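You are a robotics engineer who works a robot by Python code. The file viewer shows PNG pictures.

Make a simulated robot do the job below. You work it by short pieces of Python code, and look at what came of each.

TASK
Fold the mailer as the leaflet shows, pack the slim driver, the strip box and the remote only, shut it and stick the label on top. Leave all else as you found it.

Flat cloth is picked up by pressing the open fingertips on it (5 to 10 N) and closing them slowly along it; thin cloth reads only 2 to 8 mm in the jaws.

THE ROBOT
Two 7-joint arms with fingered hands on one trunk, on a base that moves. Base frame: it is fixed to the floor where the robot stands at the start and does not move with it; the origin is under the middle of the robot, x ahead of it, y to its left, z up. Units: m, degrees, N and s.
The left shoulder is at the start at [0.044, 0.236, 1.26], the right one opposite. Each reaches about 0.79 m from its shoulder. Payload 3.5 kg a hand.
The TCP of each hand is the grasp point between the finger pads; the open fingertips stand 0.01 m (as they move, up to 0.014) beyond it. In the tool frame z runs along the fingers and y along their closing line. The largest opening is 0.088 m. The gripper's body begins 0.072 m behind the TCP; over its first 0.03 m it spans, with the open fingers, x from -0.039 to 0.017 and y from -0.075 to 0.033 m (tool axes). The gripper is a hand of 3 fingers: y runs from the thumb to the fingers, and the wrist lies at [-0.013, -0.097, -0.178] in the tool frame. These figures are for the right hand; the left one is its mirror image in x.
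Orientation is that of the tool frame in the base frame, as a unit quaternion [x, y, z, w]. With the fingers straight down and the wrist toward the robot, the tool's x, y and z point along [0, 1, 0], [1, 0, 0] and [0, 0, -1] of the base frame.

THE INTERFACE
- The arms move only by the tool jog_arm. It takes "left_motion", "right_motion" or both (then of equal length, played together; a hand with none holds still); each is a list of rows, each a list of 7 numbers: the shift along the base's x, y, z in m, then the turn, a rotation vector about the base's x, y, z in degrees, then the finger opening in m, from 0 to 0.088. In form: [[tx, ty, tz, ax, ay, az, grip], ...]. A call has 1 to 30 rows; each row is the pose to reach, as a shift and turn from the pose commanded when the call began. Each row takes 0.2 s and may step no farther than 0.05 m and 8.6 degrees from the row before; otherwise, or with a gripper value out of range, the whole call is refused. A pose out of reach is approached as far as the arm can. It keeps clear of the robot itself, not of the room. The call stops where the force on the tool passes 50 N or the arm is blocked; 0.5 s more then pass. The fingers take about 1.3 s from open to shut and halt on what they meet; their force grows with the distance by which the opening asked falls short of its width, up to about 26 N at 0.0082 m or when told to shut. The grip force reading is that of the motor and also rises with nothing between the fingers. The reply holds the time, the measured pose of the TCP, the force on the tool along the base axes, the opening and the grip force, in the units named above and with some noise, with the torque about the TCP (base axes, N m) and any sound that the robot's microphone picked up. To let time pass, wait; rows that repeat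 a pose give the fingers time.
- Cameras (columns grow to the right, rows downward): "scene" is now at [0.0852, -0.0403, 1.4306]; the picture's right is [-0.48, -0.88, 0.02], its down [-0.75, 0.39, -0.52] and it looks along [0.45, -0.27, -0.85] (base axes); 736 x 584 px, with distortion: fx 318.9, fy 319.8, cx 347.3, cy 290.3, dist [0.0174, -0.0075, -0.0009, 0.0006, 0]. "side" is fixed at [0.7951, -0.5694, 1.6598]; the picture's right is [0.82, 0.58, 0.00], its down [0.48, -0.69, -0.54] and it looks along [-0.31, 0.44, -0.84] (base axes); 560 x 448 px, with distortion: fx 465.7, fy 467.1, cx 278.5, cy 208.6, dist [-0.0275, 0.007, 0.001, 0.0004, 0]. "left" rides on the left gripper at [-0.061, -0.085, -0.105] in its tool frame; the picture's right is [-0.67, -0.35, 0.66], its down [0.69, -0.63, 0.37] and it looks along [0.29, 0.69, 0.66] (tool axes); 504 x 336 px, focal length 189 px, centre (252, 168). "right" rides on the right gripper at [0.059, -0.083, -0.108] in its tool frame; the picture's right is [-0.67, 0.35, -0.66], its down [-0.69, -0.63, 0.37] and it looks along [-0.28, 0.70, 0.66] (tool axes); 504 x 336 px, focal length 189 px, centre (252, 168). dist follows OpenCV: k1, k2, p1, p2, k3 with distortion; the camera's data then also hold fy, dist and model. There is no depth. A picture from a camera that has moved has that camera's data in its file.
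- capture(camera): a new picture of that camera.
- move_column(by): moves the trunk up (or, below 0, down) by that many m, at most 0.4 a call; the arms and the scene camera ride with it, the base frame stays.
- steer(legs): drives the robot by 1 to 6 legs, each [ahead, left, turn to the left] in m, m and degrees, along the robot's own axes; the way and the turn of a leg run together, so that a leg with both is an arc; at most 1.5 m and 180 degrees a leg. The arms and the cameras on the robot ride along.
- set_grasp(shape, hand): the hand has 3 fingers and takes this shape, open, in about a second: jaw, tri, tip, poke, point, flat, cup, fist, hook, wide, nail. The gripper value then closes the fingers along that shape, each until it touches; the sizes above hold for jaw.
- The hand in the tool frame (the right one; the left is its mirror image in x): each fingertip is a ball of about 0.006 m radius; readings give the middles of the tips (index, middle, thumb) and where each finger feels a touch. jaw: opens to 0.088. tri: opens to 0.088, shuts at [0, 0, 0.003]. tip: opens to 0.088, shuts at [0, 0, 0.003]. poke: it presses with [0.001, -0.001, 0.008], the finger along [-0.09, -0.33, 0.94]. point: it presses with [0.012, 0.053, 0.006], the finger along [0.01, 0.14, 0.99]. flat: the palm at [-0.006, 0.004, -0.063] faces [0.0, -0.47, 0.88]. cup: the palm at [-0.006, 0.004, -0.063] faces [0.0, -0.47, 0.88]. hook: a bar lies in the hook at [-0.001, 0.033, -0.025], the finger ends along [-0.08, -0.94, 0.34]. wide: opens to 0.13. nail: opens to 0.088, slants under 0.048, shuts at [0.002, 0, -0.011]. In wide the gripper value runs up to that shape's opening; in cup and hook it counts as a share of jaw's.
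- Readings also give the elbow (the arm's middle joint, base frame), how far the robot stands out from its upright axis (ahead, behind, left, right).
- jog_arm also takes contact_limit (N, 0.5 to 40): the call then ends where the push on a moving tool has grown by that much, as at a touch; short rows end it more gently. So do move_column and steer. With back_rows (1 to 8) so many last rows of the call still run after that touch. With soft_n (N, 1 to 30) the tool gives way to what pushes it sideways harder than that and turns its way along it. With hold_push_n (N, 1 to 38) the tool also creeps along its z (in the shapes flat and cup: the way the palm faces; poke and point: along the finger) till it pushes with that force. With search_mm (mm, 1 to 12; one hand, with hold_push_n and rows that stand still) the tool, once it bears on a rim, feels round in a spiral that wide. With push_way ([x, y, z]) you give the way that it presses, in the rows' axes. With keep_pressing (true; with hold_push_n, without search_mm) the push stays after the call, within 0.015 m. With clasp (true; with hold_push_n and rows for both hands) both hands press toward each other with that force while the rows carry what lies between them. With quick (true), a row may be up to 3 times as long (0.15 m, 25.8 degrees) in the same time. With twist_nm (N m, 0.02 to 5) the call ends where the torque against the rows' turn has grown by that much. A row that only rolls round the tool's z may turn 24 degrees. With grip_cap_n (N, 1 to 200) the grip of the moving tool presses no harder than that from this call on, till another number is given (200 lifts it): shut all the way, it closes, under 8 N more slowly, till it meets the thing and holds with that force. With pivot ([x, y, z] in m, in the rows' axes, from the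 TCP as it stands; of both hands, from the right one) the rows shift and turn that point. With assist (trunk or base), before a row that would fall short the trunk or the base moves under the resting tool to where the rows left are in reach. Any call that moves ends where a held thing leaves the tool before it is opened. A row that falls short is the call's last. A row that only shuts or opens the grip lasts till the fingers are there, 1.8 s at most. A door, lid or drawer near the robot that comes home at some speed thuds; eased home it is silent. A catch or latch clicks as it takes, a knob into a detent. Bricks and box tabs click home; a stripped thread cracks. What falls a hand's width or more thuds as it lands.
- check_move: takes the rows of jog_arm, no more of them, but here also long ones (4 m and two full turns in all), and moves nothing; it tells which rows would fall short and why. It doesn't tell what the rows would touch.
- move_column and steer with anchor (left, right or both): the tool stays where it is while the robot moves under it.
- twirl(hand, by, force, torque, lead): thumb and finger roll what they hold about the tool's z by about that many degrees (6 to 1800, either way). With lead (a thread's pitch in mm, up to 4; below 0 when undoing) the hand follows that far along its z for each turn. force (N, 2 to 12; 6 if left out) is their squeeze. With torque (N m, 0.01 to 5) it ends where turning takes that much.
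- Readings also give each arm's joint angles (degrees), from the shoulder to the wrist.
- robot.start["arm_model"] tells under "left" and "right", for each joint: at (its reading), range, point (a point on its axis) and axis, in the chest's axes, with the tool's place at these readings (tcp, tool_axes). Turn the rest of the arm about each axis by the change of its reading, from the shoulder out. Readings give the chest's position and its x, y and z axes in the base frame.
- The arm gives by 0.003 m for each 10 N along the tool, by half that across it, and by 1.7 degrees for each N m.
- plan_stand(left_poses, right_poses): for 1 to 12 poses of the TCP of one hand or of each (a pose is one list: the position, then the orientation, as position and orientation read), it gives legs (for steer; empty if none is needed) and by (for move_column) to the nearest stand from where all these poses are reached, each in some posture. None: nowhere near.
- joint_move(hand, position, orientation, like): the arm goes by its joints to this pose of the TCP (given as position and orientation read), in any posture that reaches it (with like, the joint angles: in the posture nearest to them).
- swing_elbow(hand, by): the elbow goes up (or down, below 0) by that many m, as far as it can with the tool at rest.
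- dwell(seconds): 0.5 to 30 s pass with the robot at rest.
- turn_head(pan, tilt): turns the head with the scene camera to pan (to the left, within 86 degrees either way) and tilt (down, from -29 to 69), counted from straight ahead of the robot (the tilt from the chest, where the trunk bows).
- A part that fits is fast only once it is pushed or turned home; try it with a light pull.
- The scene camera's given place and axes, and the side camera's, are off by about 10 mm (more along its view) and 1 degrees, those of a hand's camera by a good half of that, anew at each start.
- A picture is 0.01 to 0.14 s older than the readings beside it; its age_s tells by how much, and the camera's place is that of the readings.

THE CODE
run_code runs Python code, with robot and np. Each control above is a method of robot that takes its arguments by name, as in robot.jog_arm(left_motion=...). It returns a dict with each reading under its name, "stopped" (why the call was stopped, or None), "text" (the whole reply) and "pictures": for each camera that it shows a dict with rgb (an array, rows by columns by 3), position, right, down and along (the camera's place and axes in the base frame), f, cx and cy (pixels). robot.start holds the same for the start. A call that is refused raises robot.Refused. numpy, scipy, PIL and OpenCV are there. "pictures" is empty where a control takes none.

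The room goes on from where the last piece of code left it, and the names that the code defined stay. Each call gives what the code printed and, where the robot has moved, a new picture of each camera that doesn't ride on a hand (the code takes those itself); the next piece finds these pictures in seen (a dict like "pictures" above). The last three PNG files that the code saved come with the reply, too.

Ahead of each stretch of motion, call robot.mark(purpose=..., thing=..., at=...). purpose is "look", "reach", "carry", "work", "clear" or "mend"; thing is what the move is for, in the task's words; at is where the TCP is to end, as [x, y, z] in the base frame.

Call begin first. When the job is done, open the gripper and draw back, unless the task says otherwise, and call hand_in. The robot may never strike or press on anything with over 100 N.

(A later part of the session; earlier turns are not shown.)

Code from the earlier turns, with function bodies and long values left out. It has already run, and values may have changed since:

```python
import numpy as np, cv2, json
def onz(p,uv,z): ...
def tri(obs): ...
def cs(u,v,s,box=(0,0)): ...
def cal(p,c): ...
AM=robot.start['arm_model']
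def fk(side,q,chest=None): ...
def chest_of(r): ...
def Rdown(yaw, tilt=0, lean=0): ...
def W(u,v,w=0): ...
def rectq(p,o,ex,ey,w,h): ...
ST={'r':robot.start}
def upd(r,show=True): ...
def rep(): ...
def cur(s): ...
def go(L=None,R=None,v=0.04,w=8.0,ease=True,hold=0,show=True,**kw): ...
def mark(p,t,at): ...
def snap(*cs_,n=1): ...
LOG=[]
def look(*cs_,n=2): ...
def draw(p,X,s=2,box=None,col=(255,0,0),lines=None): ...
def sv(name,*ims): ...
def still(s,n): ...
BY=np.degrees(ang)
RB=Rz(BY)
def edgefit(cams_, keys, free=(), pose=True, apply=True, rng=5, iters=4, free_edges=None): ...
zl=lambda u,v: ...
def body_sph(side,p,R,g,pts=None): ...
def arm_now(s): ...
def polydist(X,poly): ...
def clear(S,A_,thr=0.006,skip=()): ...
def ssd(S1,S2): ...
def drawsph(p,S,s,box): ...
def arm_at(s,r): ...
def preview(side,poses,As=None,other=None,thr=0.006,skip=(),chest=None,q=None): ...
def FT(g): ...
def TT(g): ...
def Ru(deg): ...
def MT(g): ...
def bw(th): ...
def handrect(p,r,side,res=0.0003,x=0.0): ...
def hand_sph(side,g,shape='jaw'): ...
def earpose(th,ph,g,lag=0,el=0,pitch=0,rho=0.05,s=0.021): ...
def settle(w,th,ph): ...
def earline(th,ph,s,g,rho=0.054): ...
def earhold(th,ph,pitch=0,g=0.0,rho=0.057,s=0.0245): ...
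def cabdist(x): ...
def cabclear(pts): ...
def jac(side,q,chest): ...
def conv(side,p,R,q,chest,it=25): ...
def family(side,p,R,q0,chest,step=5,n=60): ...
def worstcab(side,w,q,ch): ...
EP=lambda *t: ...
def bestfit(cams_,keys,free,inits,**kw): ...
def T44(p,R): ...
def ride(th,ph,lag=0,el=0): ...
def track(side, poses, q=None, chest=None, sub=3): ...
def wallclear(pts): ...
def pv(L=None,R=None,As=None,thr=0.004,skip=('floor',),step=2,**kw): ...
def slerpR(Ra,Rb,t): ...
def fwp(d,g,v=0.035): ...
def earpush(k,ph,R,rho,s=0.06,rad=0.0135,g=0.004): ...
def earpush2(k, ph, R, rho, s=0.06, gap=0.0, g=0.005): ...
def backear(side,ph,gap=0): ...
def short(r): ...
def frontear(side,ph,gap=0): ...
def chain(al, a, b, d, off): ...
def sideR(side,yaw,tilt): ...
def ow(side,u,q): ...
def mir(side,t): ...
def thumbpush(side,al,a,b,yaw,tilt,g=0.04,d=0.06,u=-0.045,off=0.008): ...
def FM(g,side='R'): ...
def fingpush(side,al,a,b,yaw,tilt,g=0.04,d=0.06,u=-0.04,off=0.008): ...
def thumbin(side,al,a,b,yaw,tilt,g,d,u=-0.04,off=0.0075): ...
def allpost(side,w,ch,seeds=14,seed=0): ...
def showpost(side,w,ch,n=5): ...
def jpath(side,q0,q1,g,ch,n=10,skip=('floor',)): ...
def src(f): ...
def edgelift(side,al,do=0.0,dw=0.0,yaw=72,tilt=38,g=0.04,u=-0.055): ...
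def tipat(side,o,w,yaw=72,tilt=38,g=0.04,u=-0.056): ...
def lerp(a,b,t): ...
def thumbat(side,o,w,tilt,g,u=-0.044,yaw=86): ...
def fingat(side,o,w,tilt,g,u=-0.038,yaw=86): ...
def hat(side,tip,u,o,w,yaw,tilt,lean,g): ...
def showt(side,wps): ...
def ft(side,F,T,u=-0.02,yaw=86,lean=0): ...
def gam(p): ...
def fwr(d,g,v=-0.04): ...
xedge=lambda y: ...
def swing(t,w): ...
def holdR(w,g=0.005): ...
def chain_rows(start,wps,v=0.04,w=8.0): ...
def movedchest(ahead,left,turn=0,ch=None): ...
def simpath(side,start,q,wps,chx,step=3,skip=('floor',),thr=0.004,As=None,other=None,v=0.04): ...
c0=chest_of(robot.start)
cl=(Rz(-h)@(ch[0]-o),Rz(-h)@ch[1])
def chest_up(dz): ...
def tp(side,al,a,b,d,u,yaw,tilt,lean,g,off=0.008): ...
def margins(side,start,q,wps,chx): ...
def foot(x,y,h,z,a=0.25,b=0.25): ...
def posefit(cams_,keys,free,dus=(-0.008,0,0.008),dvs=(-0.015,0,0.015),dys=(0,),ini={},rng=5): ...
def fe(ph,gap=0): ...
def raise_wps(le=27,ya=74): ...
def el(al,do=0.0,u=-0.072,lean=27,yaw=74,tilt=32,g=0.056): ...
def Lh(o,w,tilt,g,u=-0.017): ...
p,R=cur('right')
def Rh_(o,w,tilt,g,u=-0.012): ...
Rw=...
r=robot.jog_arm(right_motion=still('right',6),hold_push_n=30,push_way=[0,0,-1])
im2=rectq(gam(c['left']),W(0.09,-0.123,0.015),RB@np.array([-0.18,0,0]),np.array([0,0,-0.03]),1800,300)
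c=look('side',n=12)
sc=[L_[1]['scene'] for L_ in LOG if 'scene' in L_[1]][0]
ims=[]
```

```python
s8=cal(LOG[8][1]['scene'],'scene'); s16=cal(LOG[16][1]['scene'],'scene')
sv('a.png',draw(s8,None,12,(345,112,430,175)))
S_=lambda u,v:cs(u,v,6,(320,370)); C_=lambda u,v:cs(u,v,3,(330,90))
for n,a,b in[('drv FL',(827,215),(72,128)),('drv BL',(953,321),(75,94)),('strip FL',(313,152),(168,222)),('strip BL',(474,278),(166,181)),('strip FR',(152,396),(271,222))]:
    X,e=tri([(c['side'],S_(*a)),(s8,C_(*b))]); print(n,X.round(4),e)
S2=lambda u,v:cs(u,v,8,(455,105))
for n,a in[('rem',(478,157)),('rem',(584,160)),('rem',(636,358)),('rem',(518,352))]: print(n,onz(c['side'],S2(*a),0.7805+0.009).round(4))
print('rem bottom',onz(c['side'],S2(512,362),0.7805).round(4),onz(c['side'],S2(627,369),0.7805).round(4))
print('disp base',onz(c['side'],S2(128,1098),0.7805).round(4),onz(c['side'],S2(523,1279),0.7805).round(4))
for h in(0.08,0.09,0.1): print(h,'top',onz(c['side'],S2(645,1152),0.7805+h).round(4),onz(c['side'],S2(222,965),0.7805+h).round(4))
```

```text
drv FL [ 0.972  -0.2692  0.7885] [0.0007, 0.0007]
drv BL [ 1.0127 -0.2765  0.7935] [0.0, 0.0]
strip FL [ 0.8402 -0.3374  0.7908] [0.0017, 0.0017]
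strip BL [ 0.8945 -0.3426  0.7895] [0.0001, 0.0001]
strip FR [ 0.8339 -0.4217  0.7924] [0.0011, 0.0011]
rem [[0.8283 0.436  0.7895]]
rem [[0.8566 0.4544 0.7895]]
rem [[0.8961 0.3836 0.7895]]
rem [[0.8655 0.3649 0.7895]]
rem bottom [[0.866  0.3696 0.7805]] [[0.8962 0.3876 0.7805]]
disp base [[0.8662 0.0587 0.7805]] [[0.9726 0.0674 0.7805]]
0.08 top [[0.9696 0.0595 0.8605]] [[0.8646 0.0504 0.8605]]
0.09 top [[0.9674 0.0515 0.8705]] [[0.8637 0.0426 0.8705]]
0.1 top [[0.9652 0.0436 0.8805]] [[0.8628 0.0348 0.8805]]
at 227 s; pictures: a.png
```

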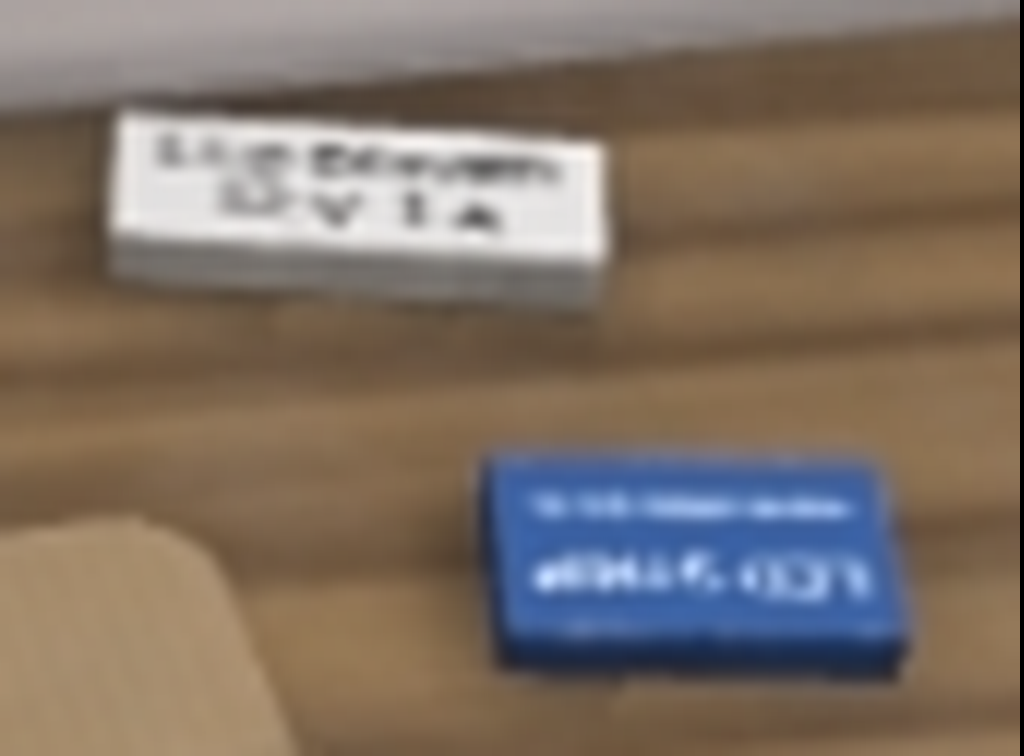

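```python
import inspect, time
ps=look('scene','side','left','right',n=3)
print(type(ps), ps.keys() if isinstance(ps,dict) else len(ps))
print(ST['r']['text'])
```

```text
<class 'dict'> dict_keys(['scene', 'side', 'left', 'right'])
time_s: 226.1
left_position: [0.3967, -0.1115, 0.8261]
left_orientation: [0.989, 0.136, 0.006, 0.054]
left_force: [0.8, 0.6, 0.1]
left_mean force: [-0.09, -0.05, 0.27]
left_moment: [0.0, 0.01, 0.02]
left_width: 0.0321
left_gripper_force: 0.1
left_shape: jaw
left_fingertips: [[-0.0054, 0.0204, 0.0029], [0.0085, 0.0213, 0.0023], [-0.0001, -0.0221, 0.0008]]
left_joint angles: [58.2, 27.9, -53.9, 93.9, 96.0, -70.0, -11.4]
left_elbow: [0.1686, 0.1983, 0.972]
right_position: [0.4756, -0.3553, 0.8012]
right_orientation: [-0.132, 0.989, 0.058, -0.007]
right_force: [-2.0, 2.4, 26.6]
right_mean force: [-0.2, 1.44, 13.62]
right_moment: [-0.21, -0.05, -0.05]
right_width: 0.0279
right_gripper_force: 0.0
right_shape: jaw
right_fingertips: [[0.0049, 0.0193, 0.0029], [-0.0088, 0.0187, 0.0031], [0.0, -0.0197, 0.0019]]
right_joint angles: [49.3, 79.1, -64.7, 91.8, -62.7, 61.6, 72.9]
right_elbow: [0.3081, -0.6192, 1.0978]
right joints allow a turn about the tool's z of: [40.0, -230.0]
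trunk travel left (down, up): [-0.213, 0.241]
robot x, y, heading: [-0.038, -0.1926, 17.8]
stands out: [0.509, 0.262, 0.381, 0.572]
chest position: [-0.0211, -0.1877, 1.1368]
chest axes: [[0.9408, 0.302, -0.1539], [-0.3058, 0.9521, -0.001], [0.1462, 0.048, 0.9881]]
head pan, tilt: [-14.1, 52.0]
heard: click, click
stops so far: 1
at 227 s; pictures: none, as the robot has not moved
```

```python
sv('a.png', draw(ps['scene'],[],s=2))
sv('b.png', draw(ps['side'],[],s=2.5))
sv('c.png', draw(s8,[],s=2))
```

```text
at 227 s; pictures: a.png, b.png, c.png
```

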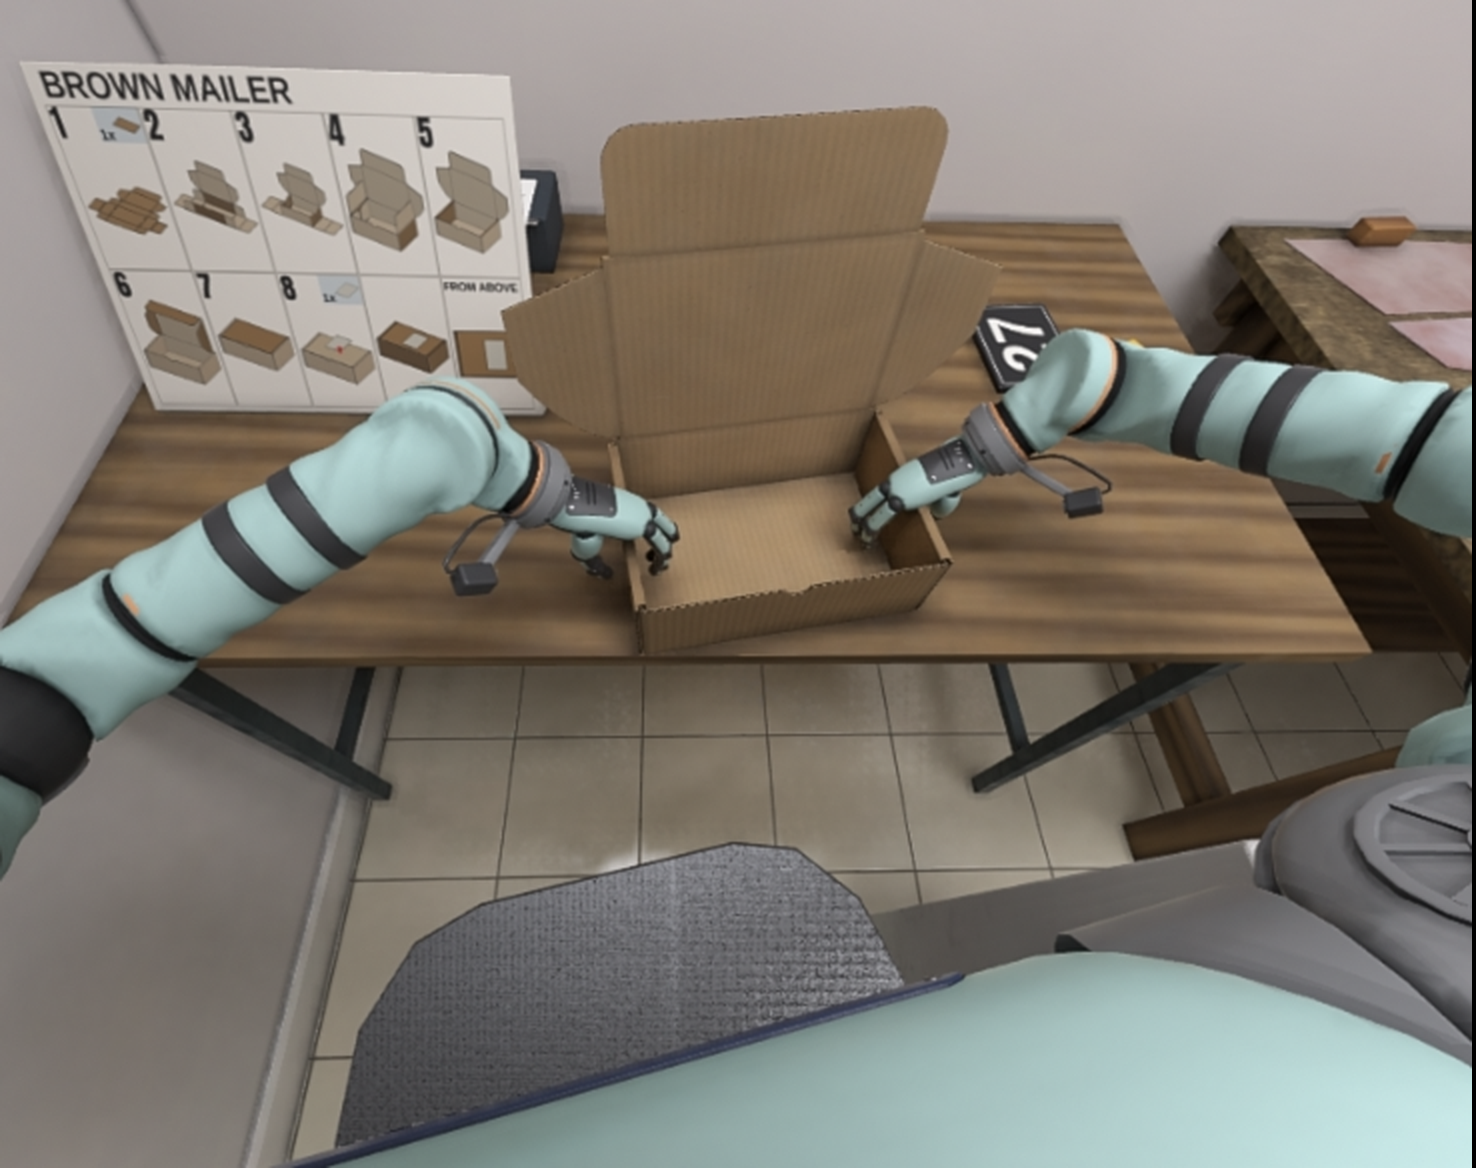

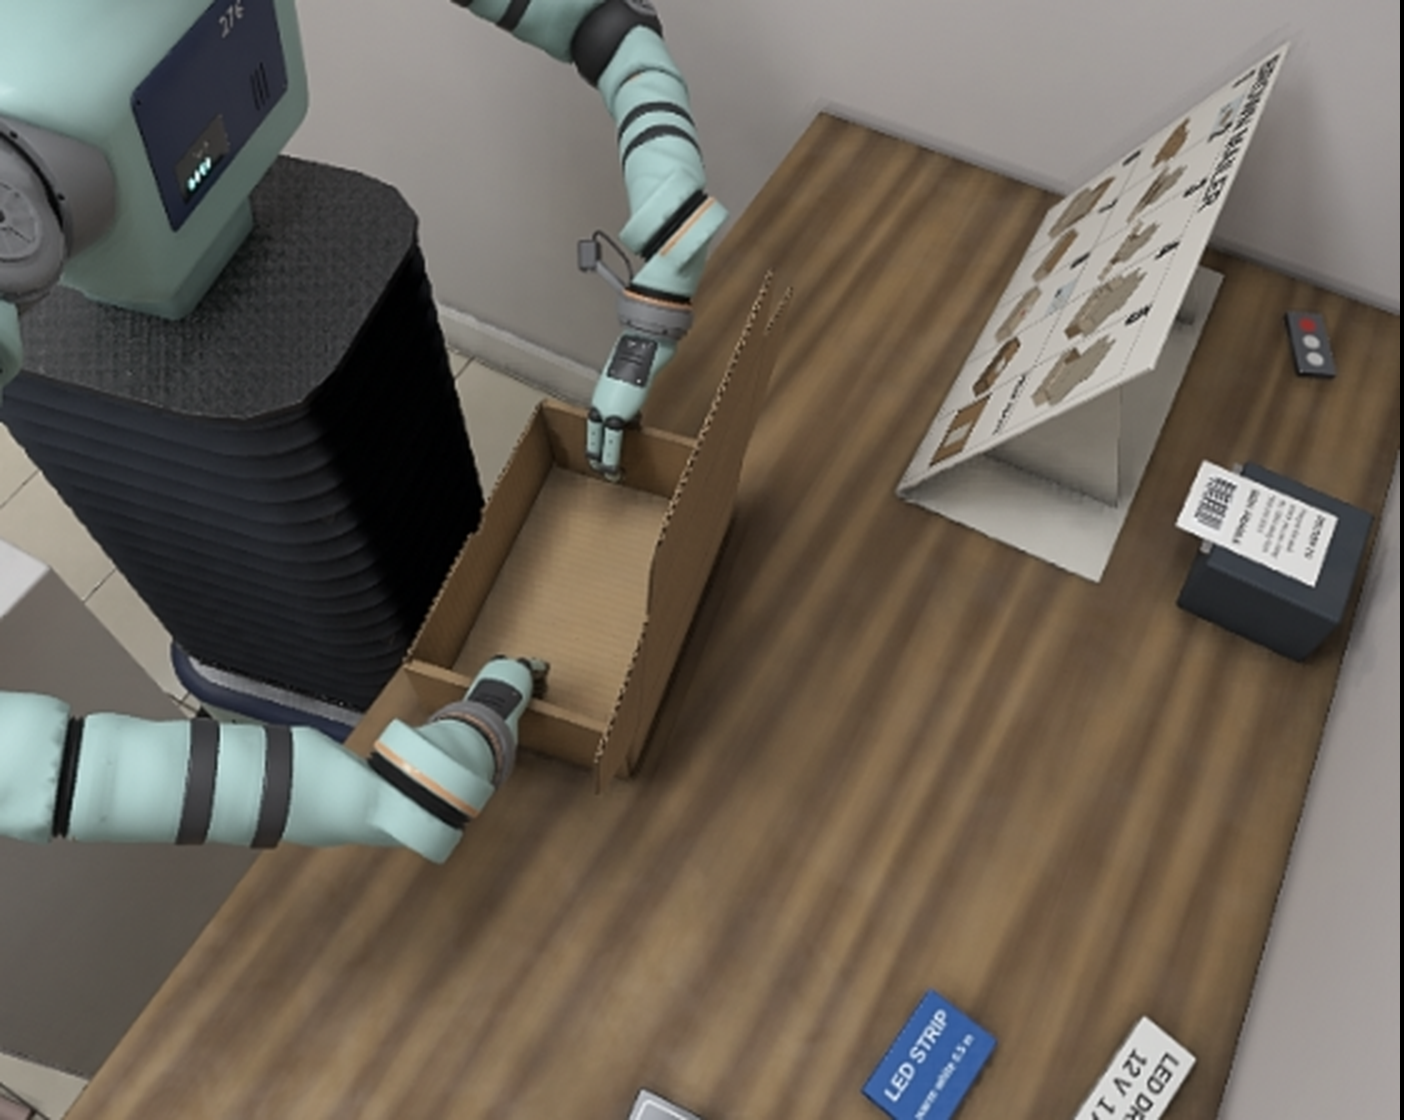

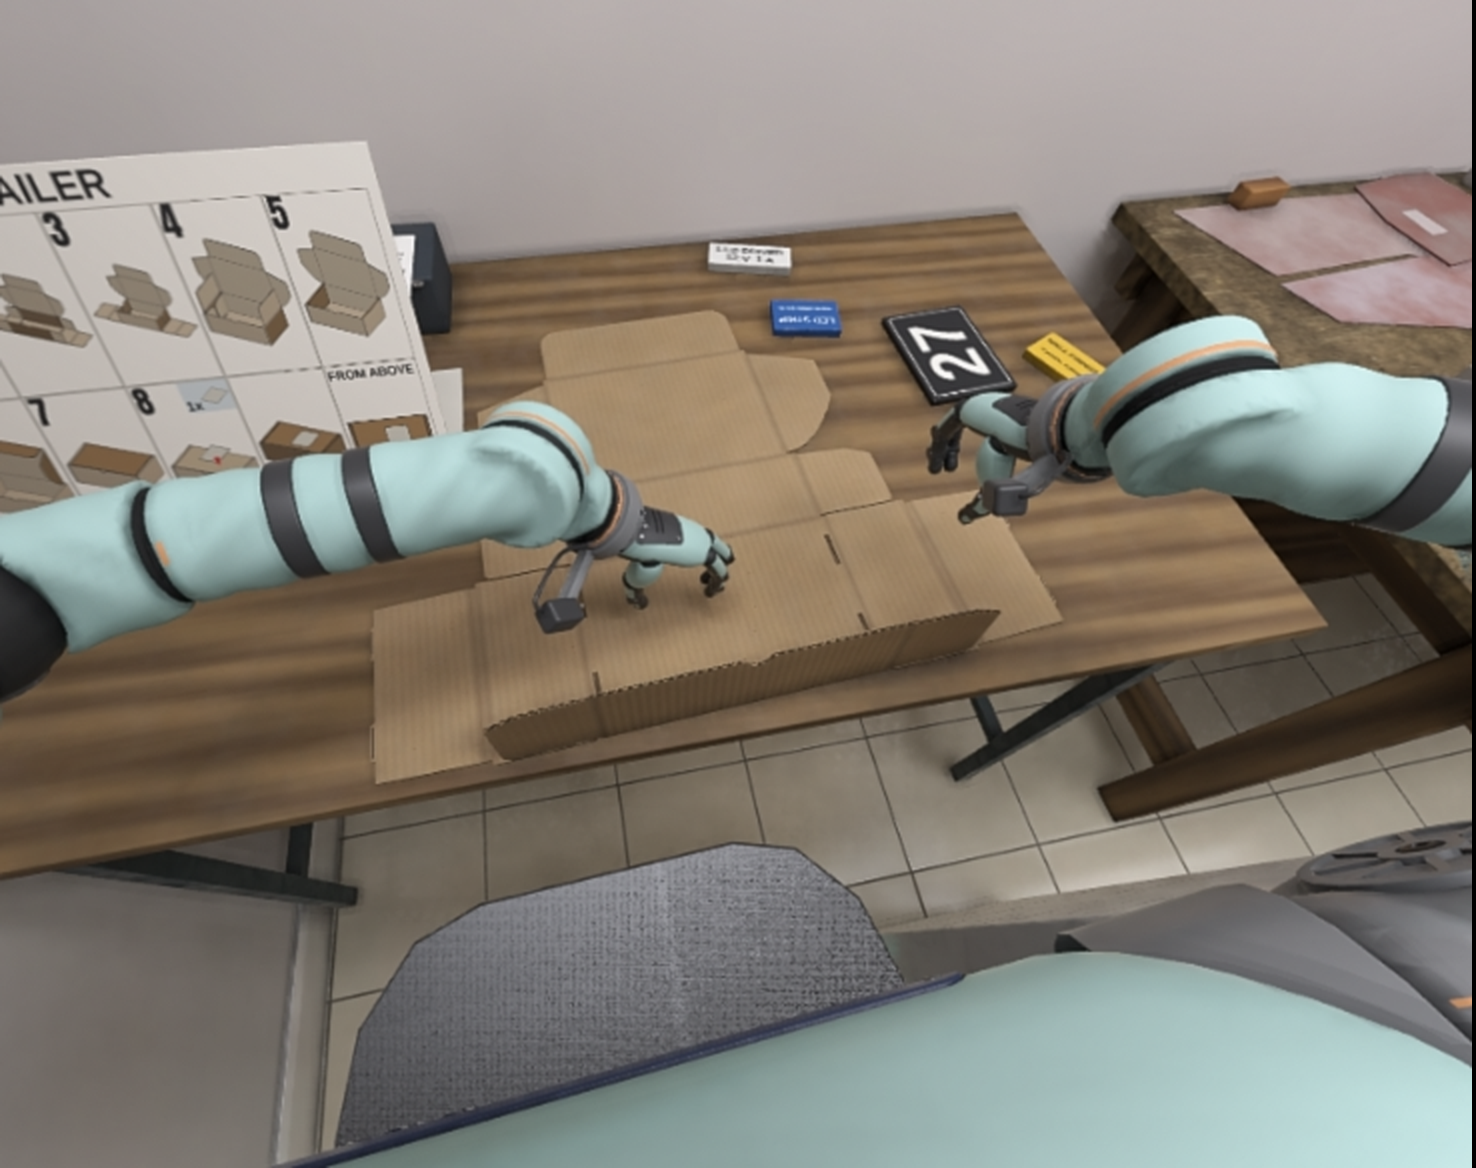

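```python
for s in ['left','right']:
    print(s, np.round(AM[s]['range'],0).tolist())
ch=chest_of(ST['r']); print(ch)
o=fk('right',ST['r']['right_joint angles'],ch)
print(o[0],o[1]); print(np.round(np.array(o[2]),3))
pts=np.array(o[2]); print([np.round(np.linalg.norm(pts[i+1]-pts[i]),3) for i in range(len(pts)-1)], np.linalg.norm(o[0]-pts[-1]))
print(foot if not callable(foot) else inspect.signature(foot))
print(c0,cl)
sc_=ps['scene']; sd2=ps['side']
for a,b in [((735,845),(330,375)),((480,905),(415,235)),((795,848),(290,410))]:
    try: print(tri([(sc_,(a[0]/2,a[1]/2)),(sd2,(b[0]/2.5,b[1]/2.5))]))
    except Exception as e: print('err',e)
for z in [0.8,0.85,0.9]:
    print(z,[np.round(onz(sc_,(a[0]/2,a[1]/2),z),3).tolist() for a in [(360,1030),(415,945),(480,905),(735,845),(795,848),(860,895),(905,980)]])
    print(z,[np.round(onz(sd2,(a[0]/2.5,a[1]/2.5),z),3).tolist() for a in [(285,155),(380,175),(415,215),(412,245),(325,380),(280,413),(220,418),(10,372)]])
```

```text
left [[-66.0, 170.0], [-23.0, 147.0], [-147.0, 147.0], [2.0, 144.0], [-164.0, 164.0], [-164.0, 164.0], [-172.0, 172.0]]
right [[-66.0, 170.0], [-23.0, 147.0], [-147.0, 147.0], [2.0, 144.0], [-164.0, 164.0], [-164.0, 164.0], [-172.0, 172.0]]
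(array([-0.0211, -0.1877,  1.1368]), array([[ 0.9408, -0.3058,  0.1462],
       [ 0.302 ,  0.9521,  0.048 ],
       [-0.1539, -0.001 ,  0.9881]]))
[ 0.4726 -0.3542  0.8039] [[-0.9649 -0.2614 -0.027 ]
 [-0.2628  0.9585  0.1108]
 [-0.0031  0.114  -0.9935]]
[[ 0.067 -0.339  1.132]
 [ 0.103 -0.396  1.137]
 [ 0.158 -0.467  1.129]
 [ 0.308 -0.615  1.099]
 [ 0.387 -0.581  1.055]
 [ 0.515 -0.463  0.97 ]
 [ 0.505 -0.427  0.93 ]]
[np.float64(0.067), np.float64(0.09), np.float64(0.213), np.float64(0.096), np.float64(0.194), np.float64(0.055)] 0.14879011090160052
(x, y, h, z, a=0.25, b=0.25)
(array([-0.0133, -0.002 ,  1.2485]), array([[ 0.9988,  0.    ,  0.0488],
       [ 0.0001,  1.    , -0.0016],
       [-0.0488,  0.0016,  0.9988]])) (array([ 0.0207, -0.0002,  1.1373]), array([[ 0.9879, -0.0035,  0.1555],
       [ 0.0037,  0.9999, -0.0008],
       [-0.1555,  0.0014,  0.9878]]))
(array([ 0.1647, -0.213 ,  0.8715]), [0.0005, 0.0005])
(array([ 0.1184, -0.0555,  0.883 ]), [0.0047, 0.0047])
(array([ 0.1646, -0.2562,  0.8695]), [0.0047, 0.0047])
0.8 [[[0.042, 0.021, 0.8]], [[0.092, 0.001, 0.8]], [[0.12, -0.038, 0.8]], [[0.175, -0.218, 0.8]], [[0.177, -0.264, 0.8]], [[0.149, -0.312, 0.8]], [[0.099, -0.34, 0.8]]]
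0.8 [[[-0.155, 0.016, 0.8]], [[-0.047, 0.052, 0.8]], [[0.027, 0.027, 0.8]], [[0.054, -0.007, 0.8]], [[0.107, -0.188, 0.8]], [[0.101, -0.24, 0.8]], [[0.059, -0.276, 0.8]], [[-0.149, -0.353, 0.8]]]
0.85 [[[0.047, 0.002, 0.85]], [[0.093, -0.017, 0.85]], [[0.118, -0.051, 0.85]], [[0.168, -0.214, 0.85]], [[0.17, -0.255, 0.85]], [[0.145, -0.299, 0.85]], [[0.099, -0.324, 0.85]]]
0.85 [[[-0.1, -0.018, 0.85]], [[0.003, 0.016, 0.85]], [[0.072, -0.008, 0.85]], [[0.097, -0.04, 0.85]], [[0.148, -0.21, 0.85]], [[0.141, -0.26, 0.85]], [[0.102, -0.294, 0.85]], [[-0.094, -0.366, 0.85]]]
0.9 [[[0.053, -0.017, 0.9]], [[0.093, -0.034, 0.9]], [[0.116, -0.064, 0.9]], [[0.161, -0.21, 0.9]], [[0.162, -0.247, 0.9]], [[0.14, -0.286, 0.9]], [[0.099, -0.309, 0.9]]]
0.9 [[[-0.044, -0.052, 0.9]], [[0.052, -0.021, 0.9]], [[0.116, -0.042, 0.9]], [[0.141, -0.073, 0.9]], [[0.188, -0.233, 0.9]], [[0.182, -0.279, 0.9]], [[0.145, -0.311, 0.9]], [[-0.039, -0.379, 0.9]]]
at 227 s; pictures: none, as the robot has not moved
```

```python
ps=look('scene','side',n=6)
sc_=ps['scene']; sd2=ps['side']
print(np.round(sd2['position'],4), np.round(sc_['position'],4))
for nm,a,b in [('TL',(22,62),(1288,42)),('TR',(510,76),(1155,367)),('BR',(545,415),(897,495)),('BL',(155,410),(1052,205))]:
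    print(nm,tri([(sc_,(a[0]/2,a[1]/2)),(sd2,(b[0]/2.5,b[1]/2.5))]))
print('foot L',onz(sc_,(385/2,795/2),0.0),'foot R',onz(sc_,(980/2,790/2),0.0))
sv('a.png', draw(sd2,[],s=10,box=(460,80,560,200)), draw(sd2,[],s=10,box=(460,170,560,290)))
sv('b.png', draw(sd2,[],s=10,box=(330,370,500,448)))
sv('c.png', draw(sd2,[],s=6,box=(50,200,230,340)), draw(sc_,[],s=4,box=(0,300,220,584)))
```

```text
[ 0.7942 -0.5706  1.6559] [ 0.1009 -0.1764  1.3182]
TL (array([0.7148, 0.4483, 1.0435]), [0.0002, 0.0002])
TR (array([0.7614, 0.0354, 1.0429]), [0.0015, 0.0015])
BR (array([0.6129, 0.019 , 0.7805]), [0.0008, 0.0008])
BL (array([0.5671, 0.4406, 0.7843]), [0.0027, 0.0027])
foot L [[0.3218 0.4085 0.    ]] foot R [[ 0.4381 -0.7744  0.    ]]
at 227 s; pictures: b.png, c.png
```

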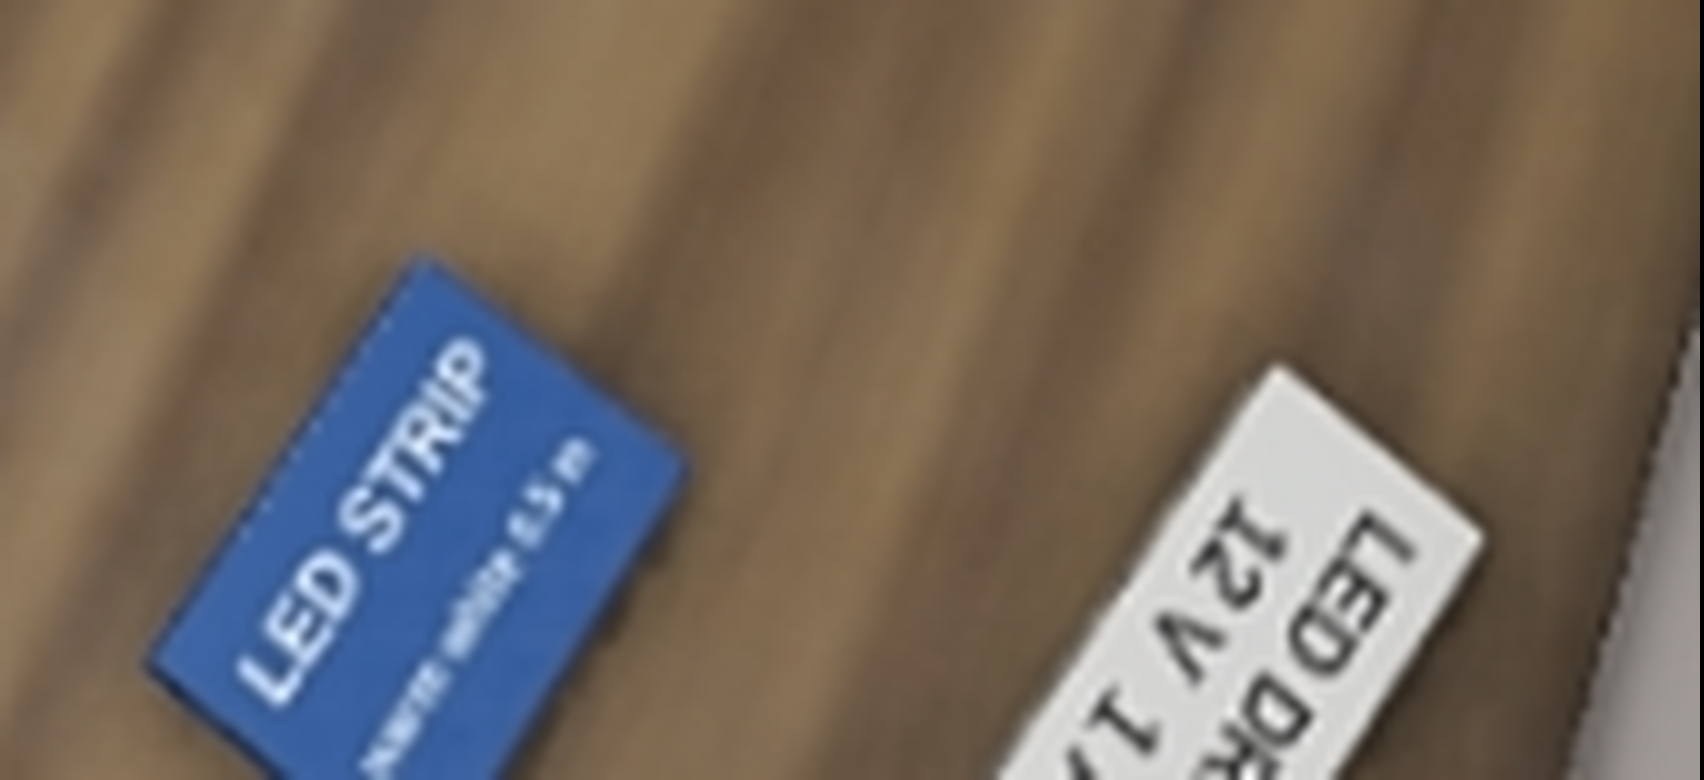

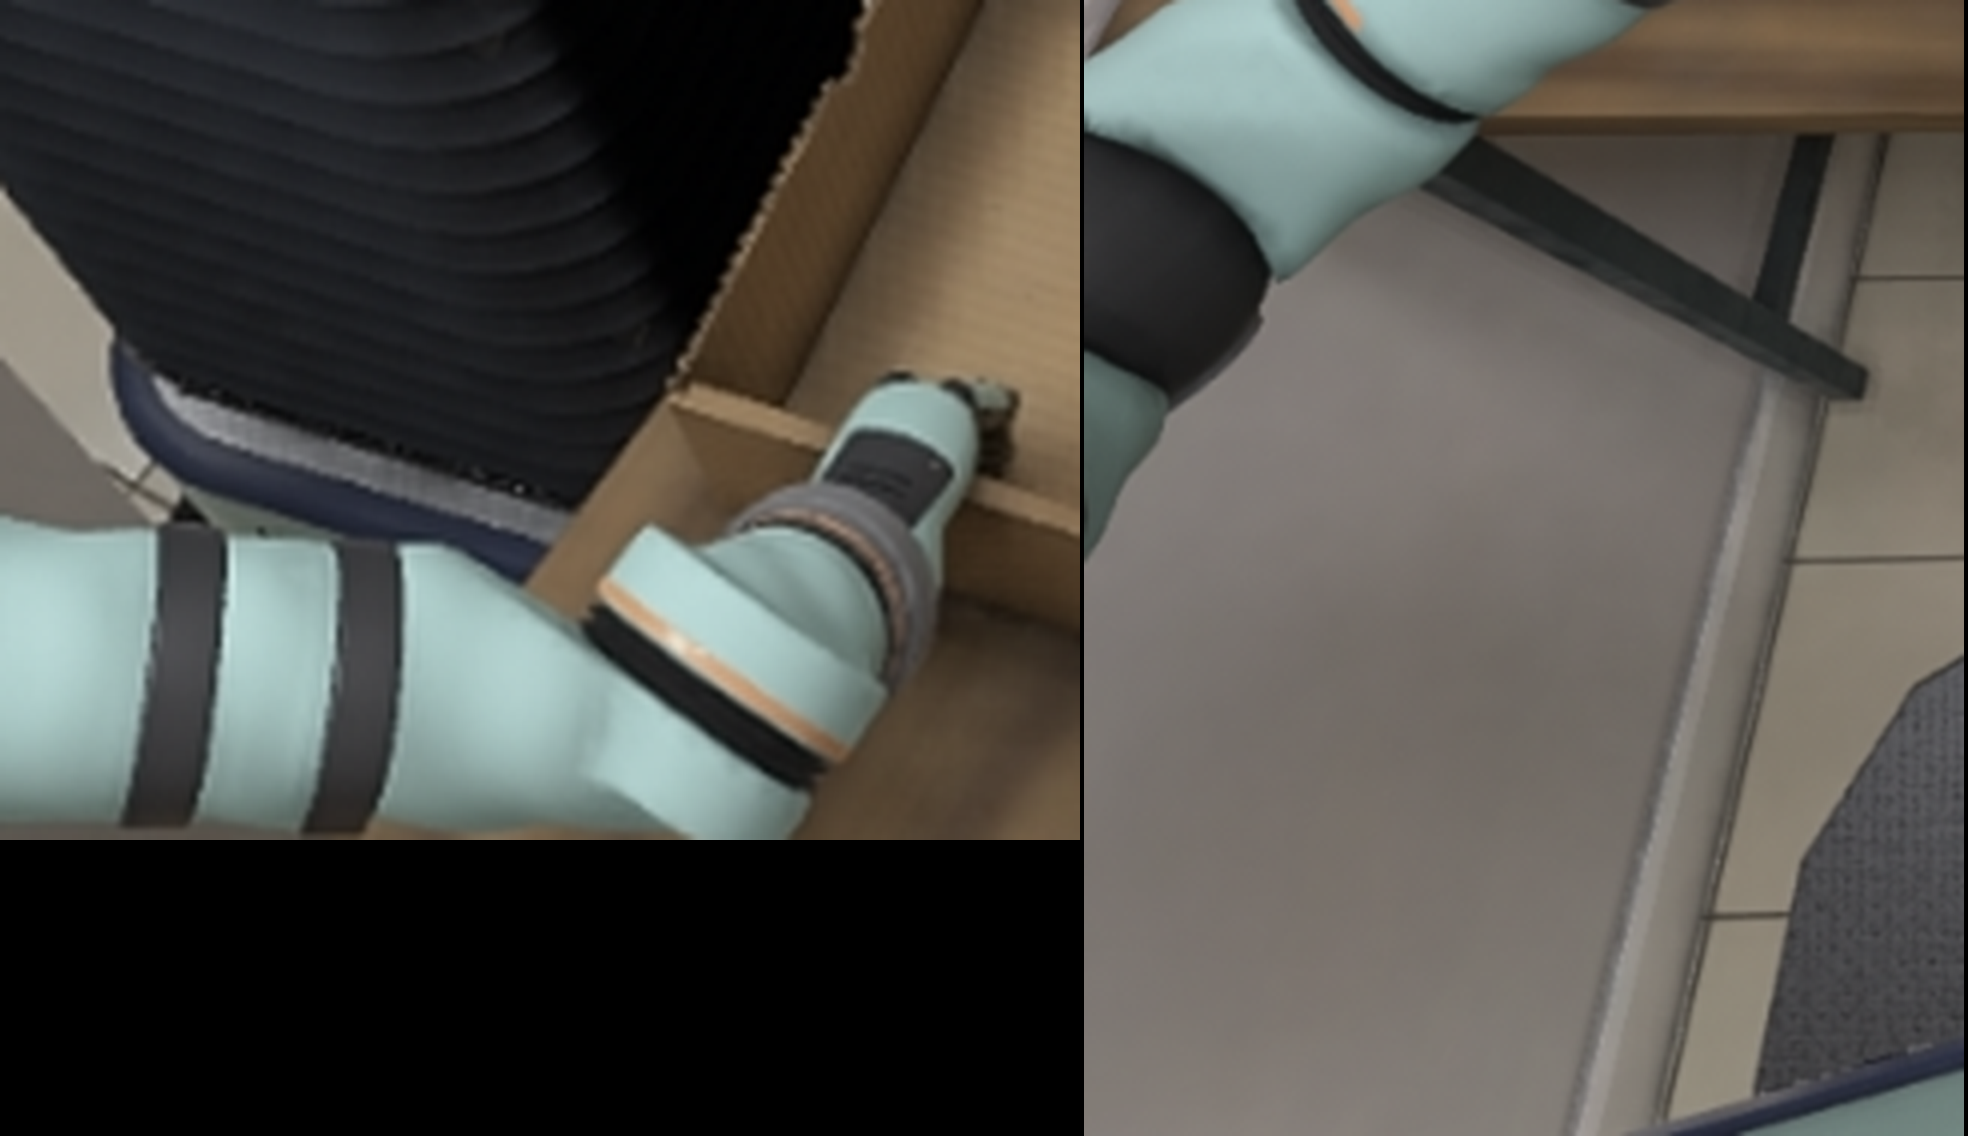

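```python
sv('a.png', draw(sd2,[],s=14,box=(460,85,560,165)))
sv('b.png', draw(sd2,[],s=12,box=(455,170,560,280)))
sv('c.png', draw(sd2,[],s=7,box=(345,10,545,250)))
```

```text
at 227 s; pictures: a.png, b.png, c.png
```

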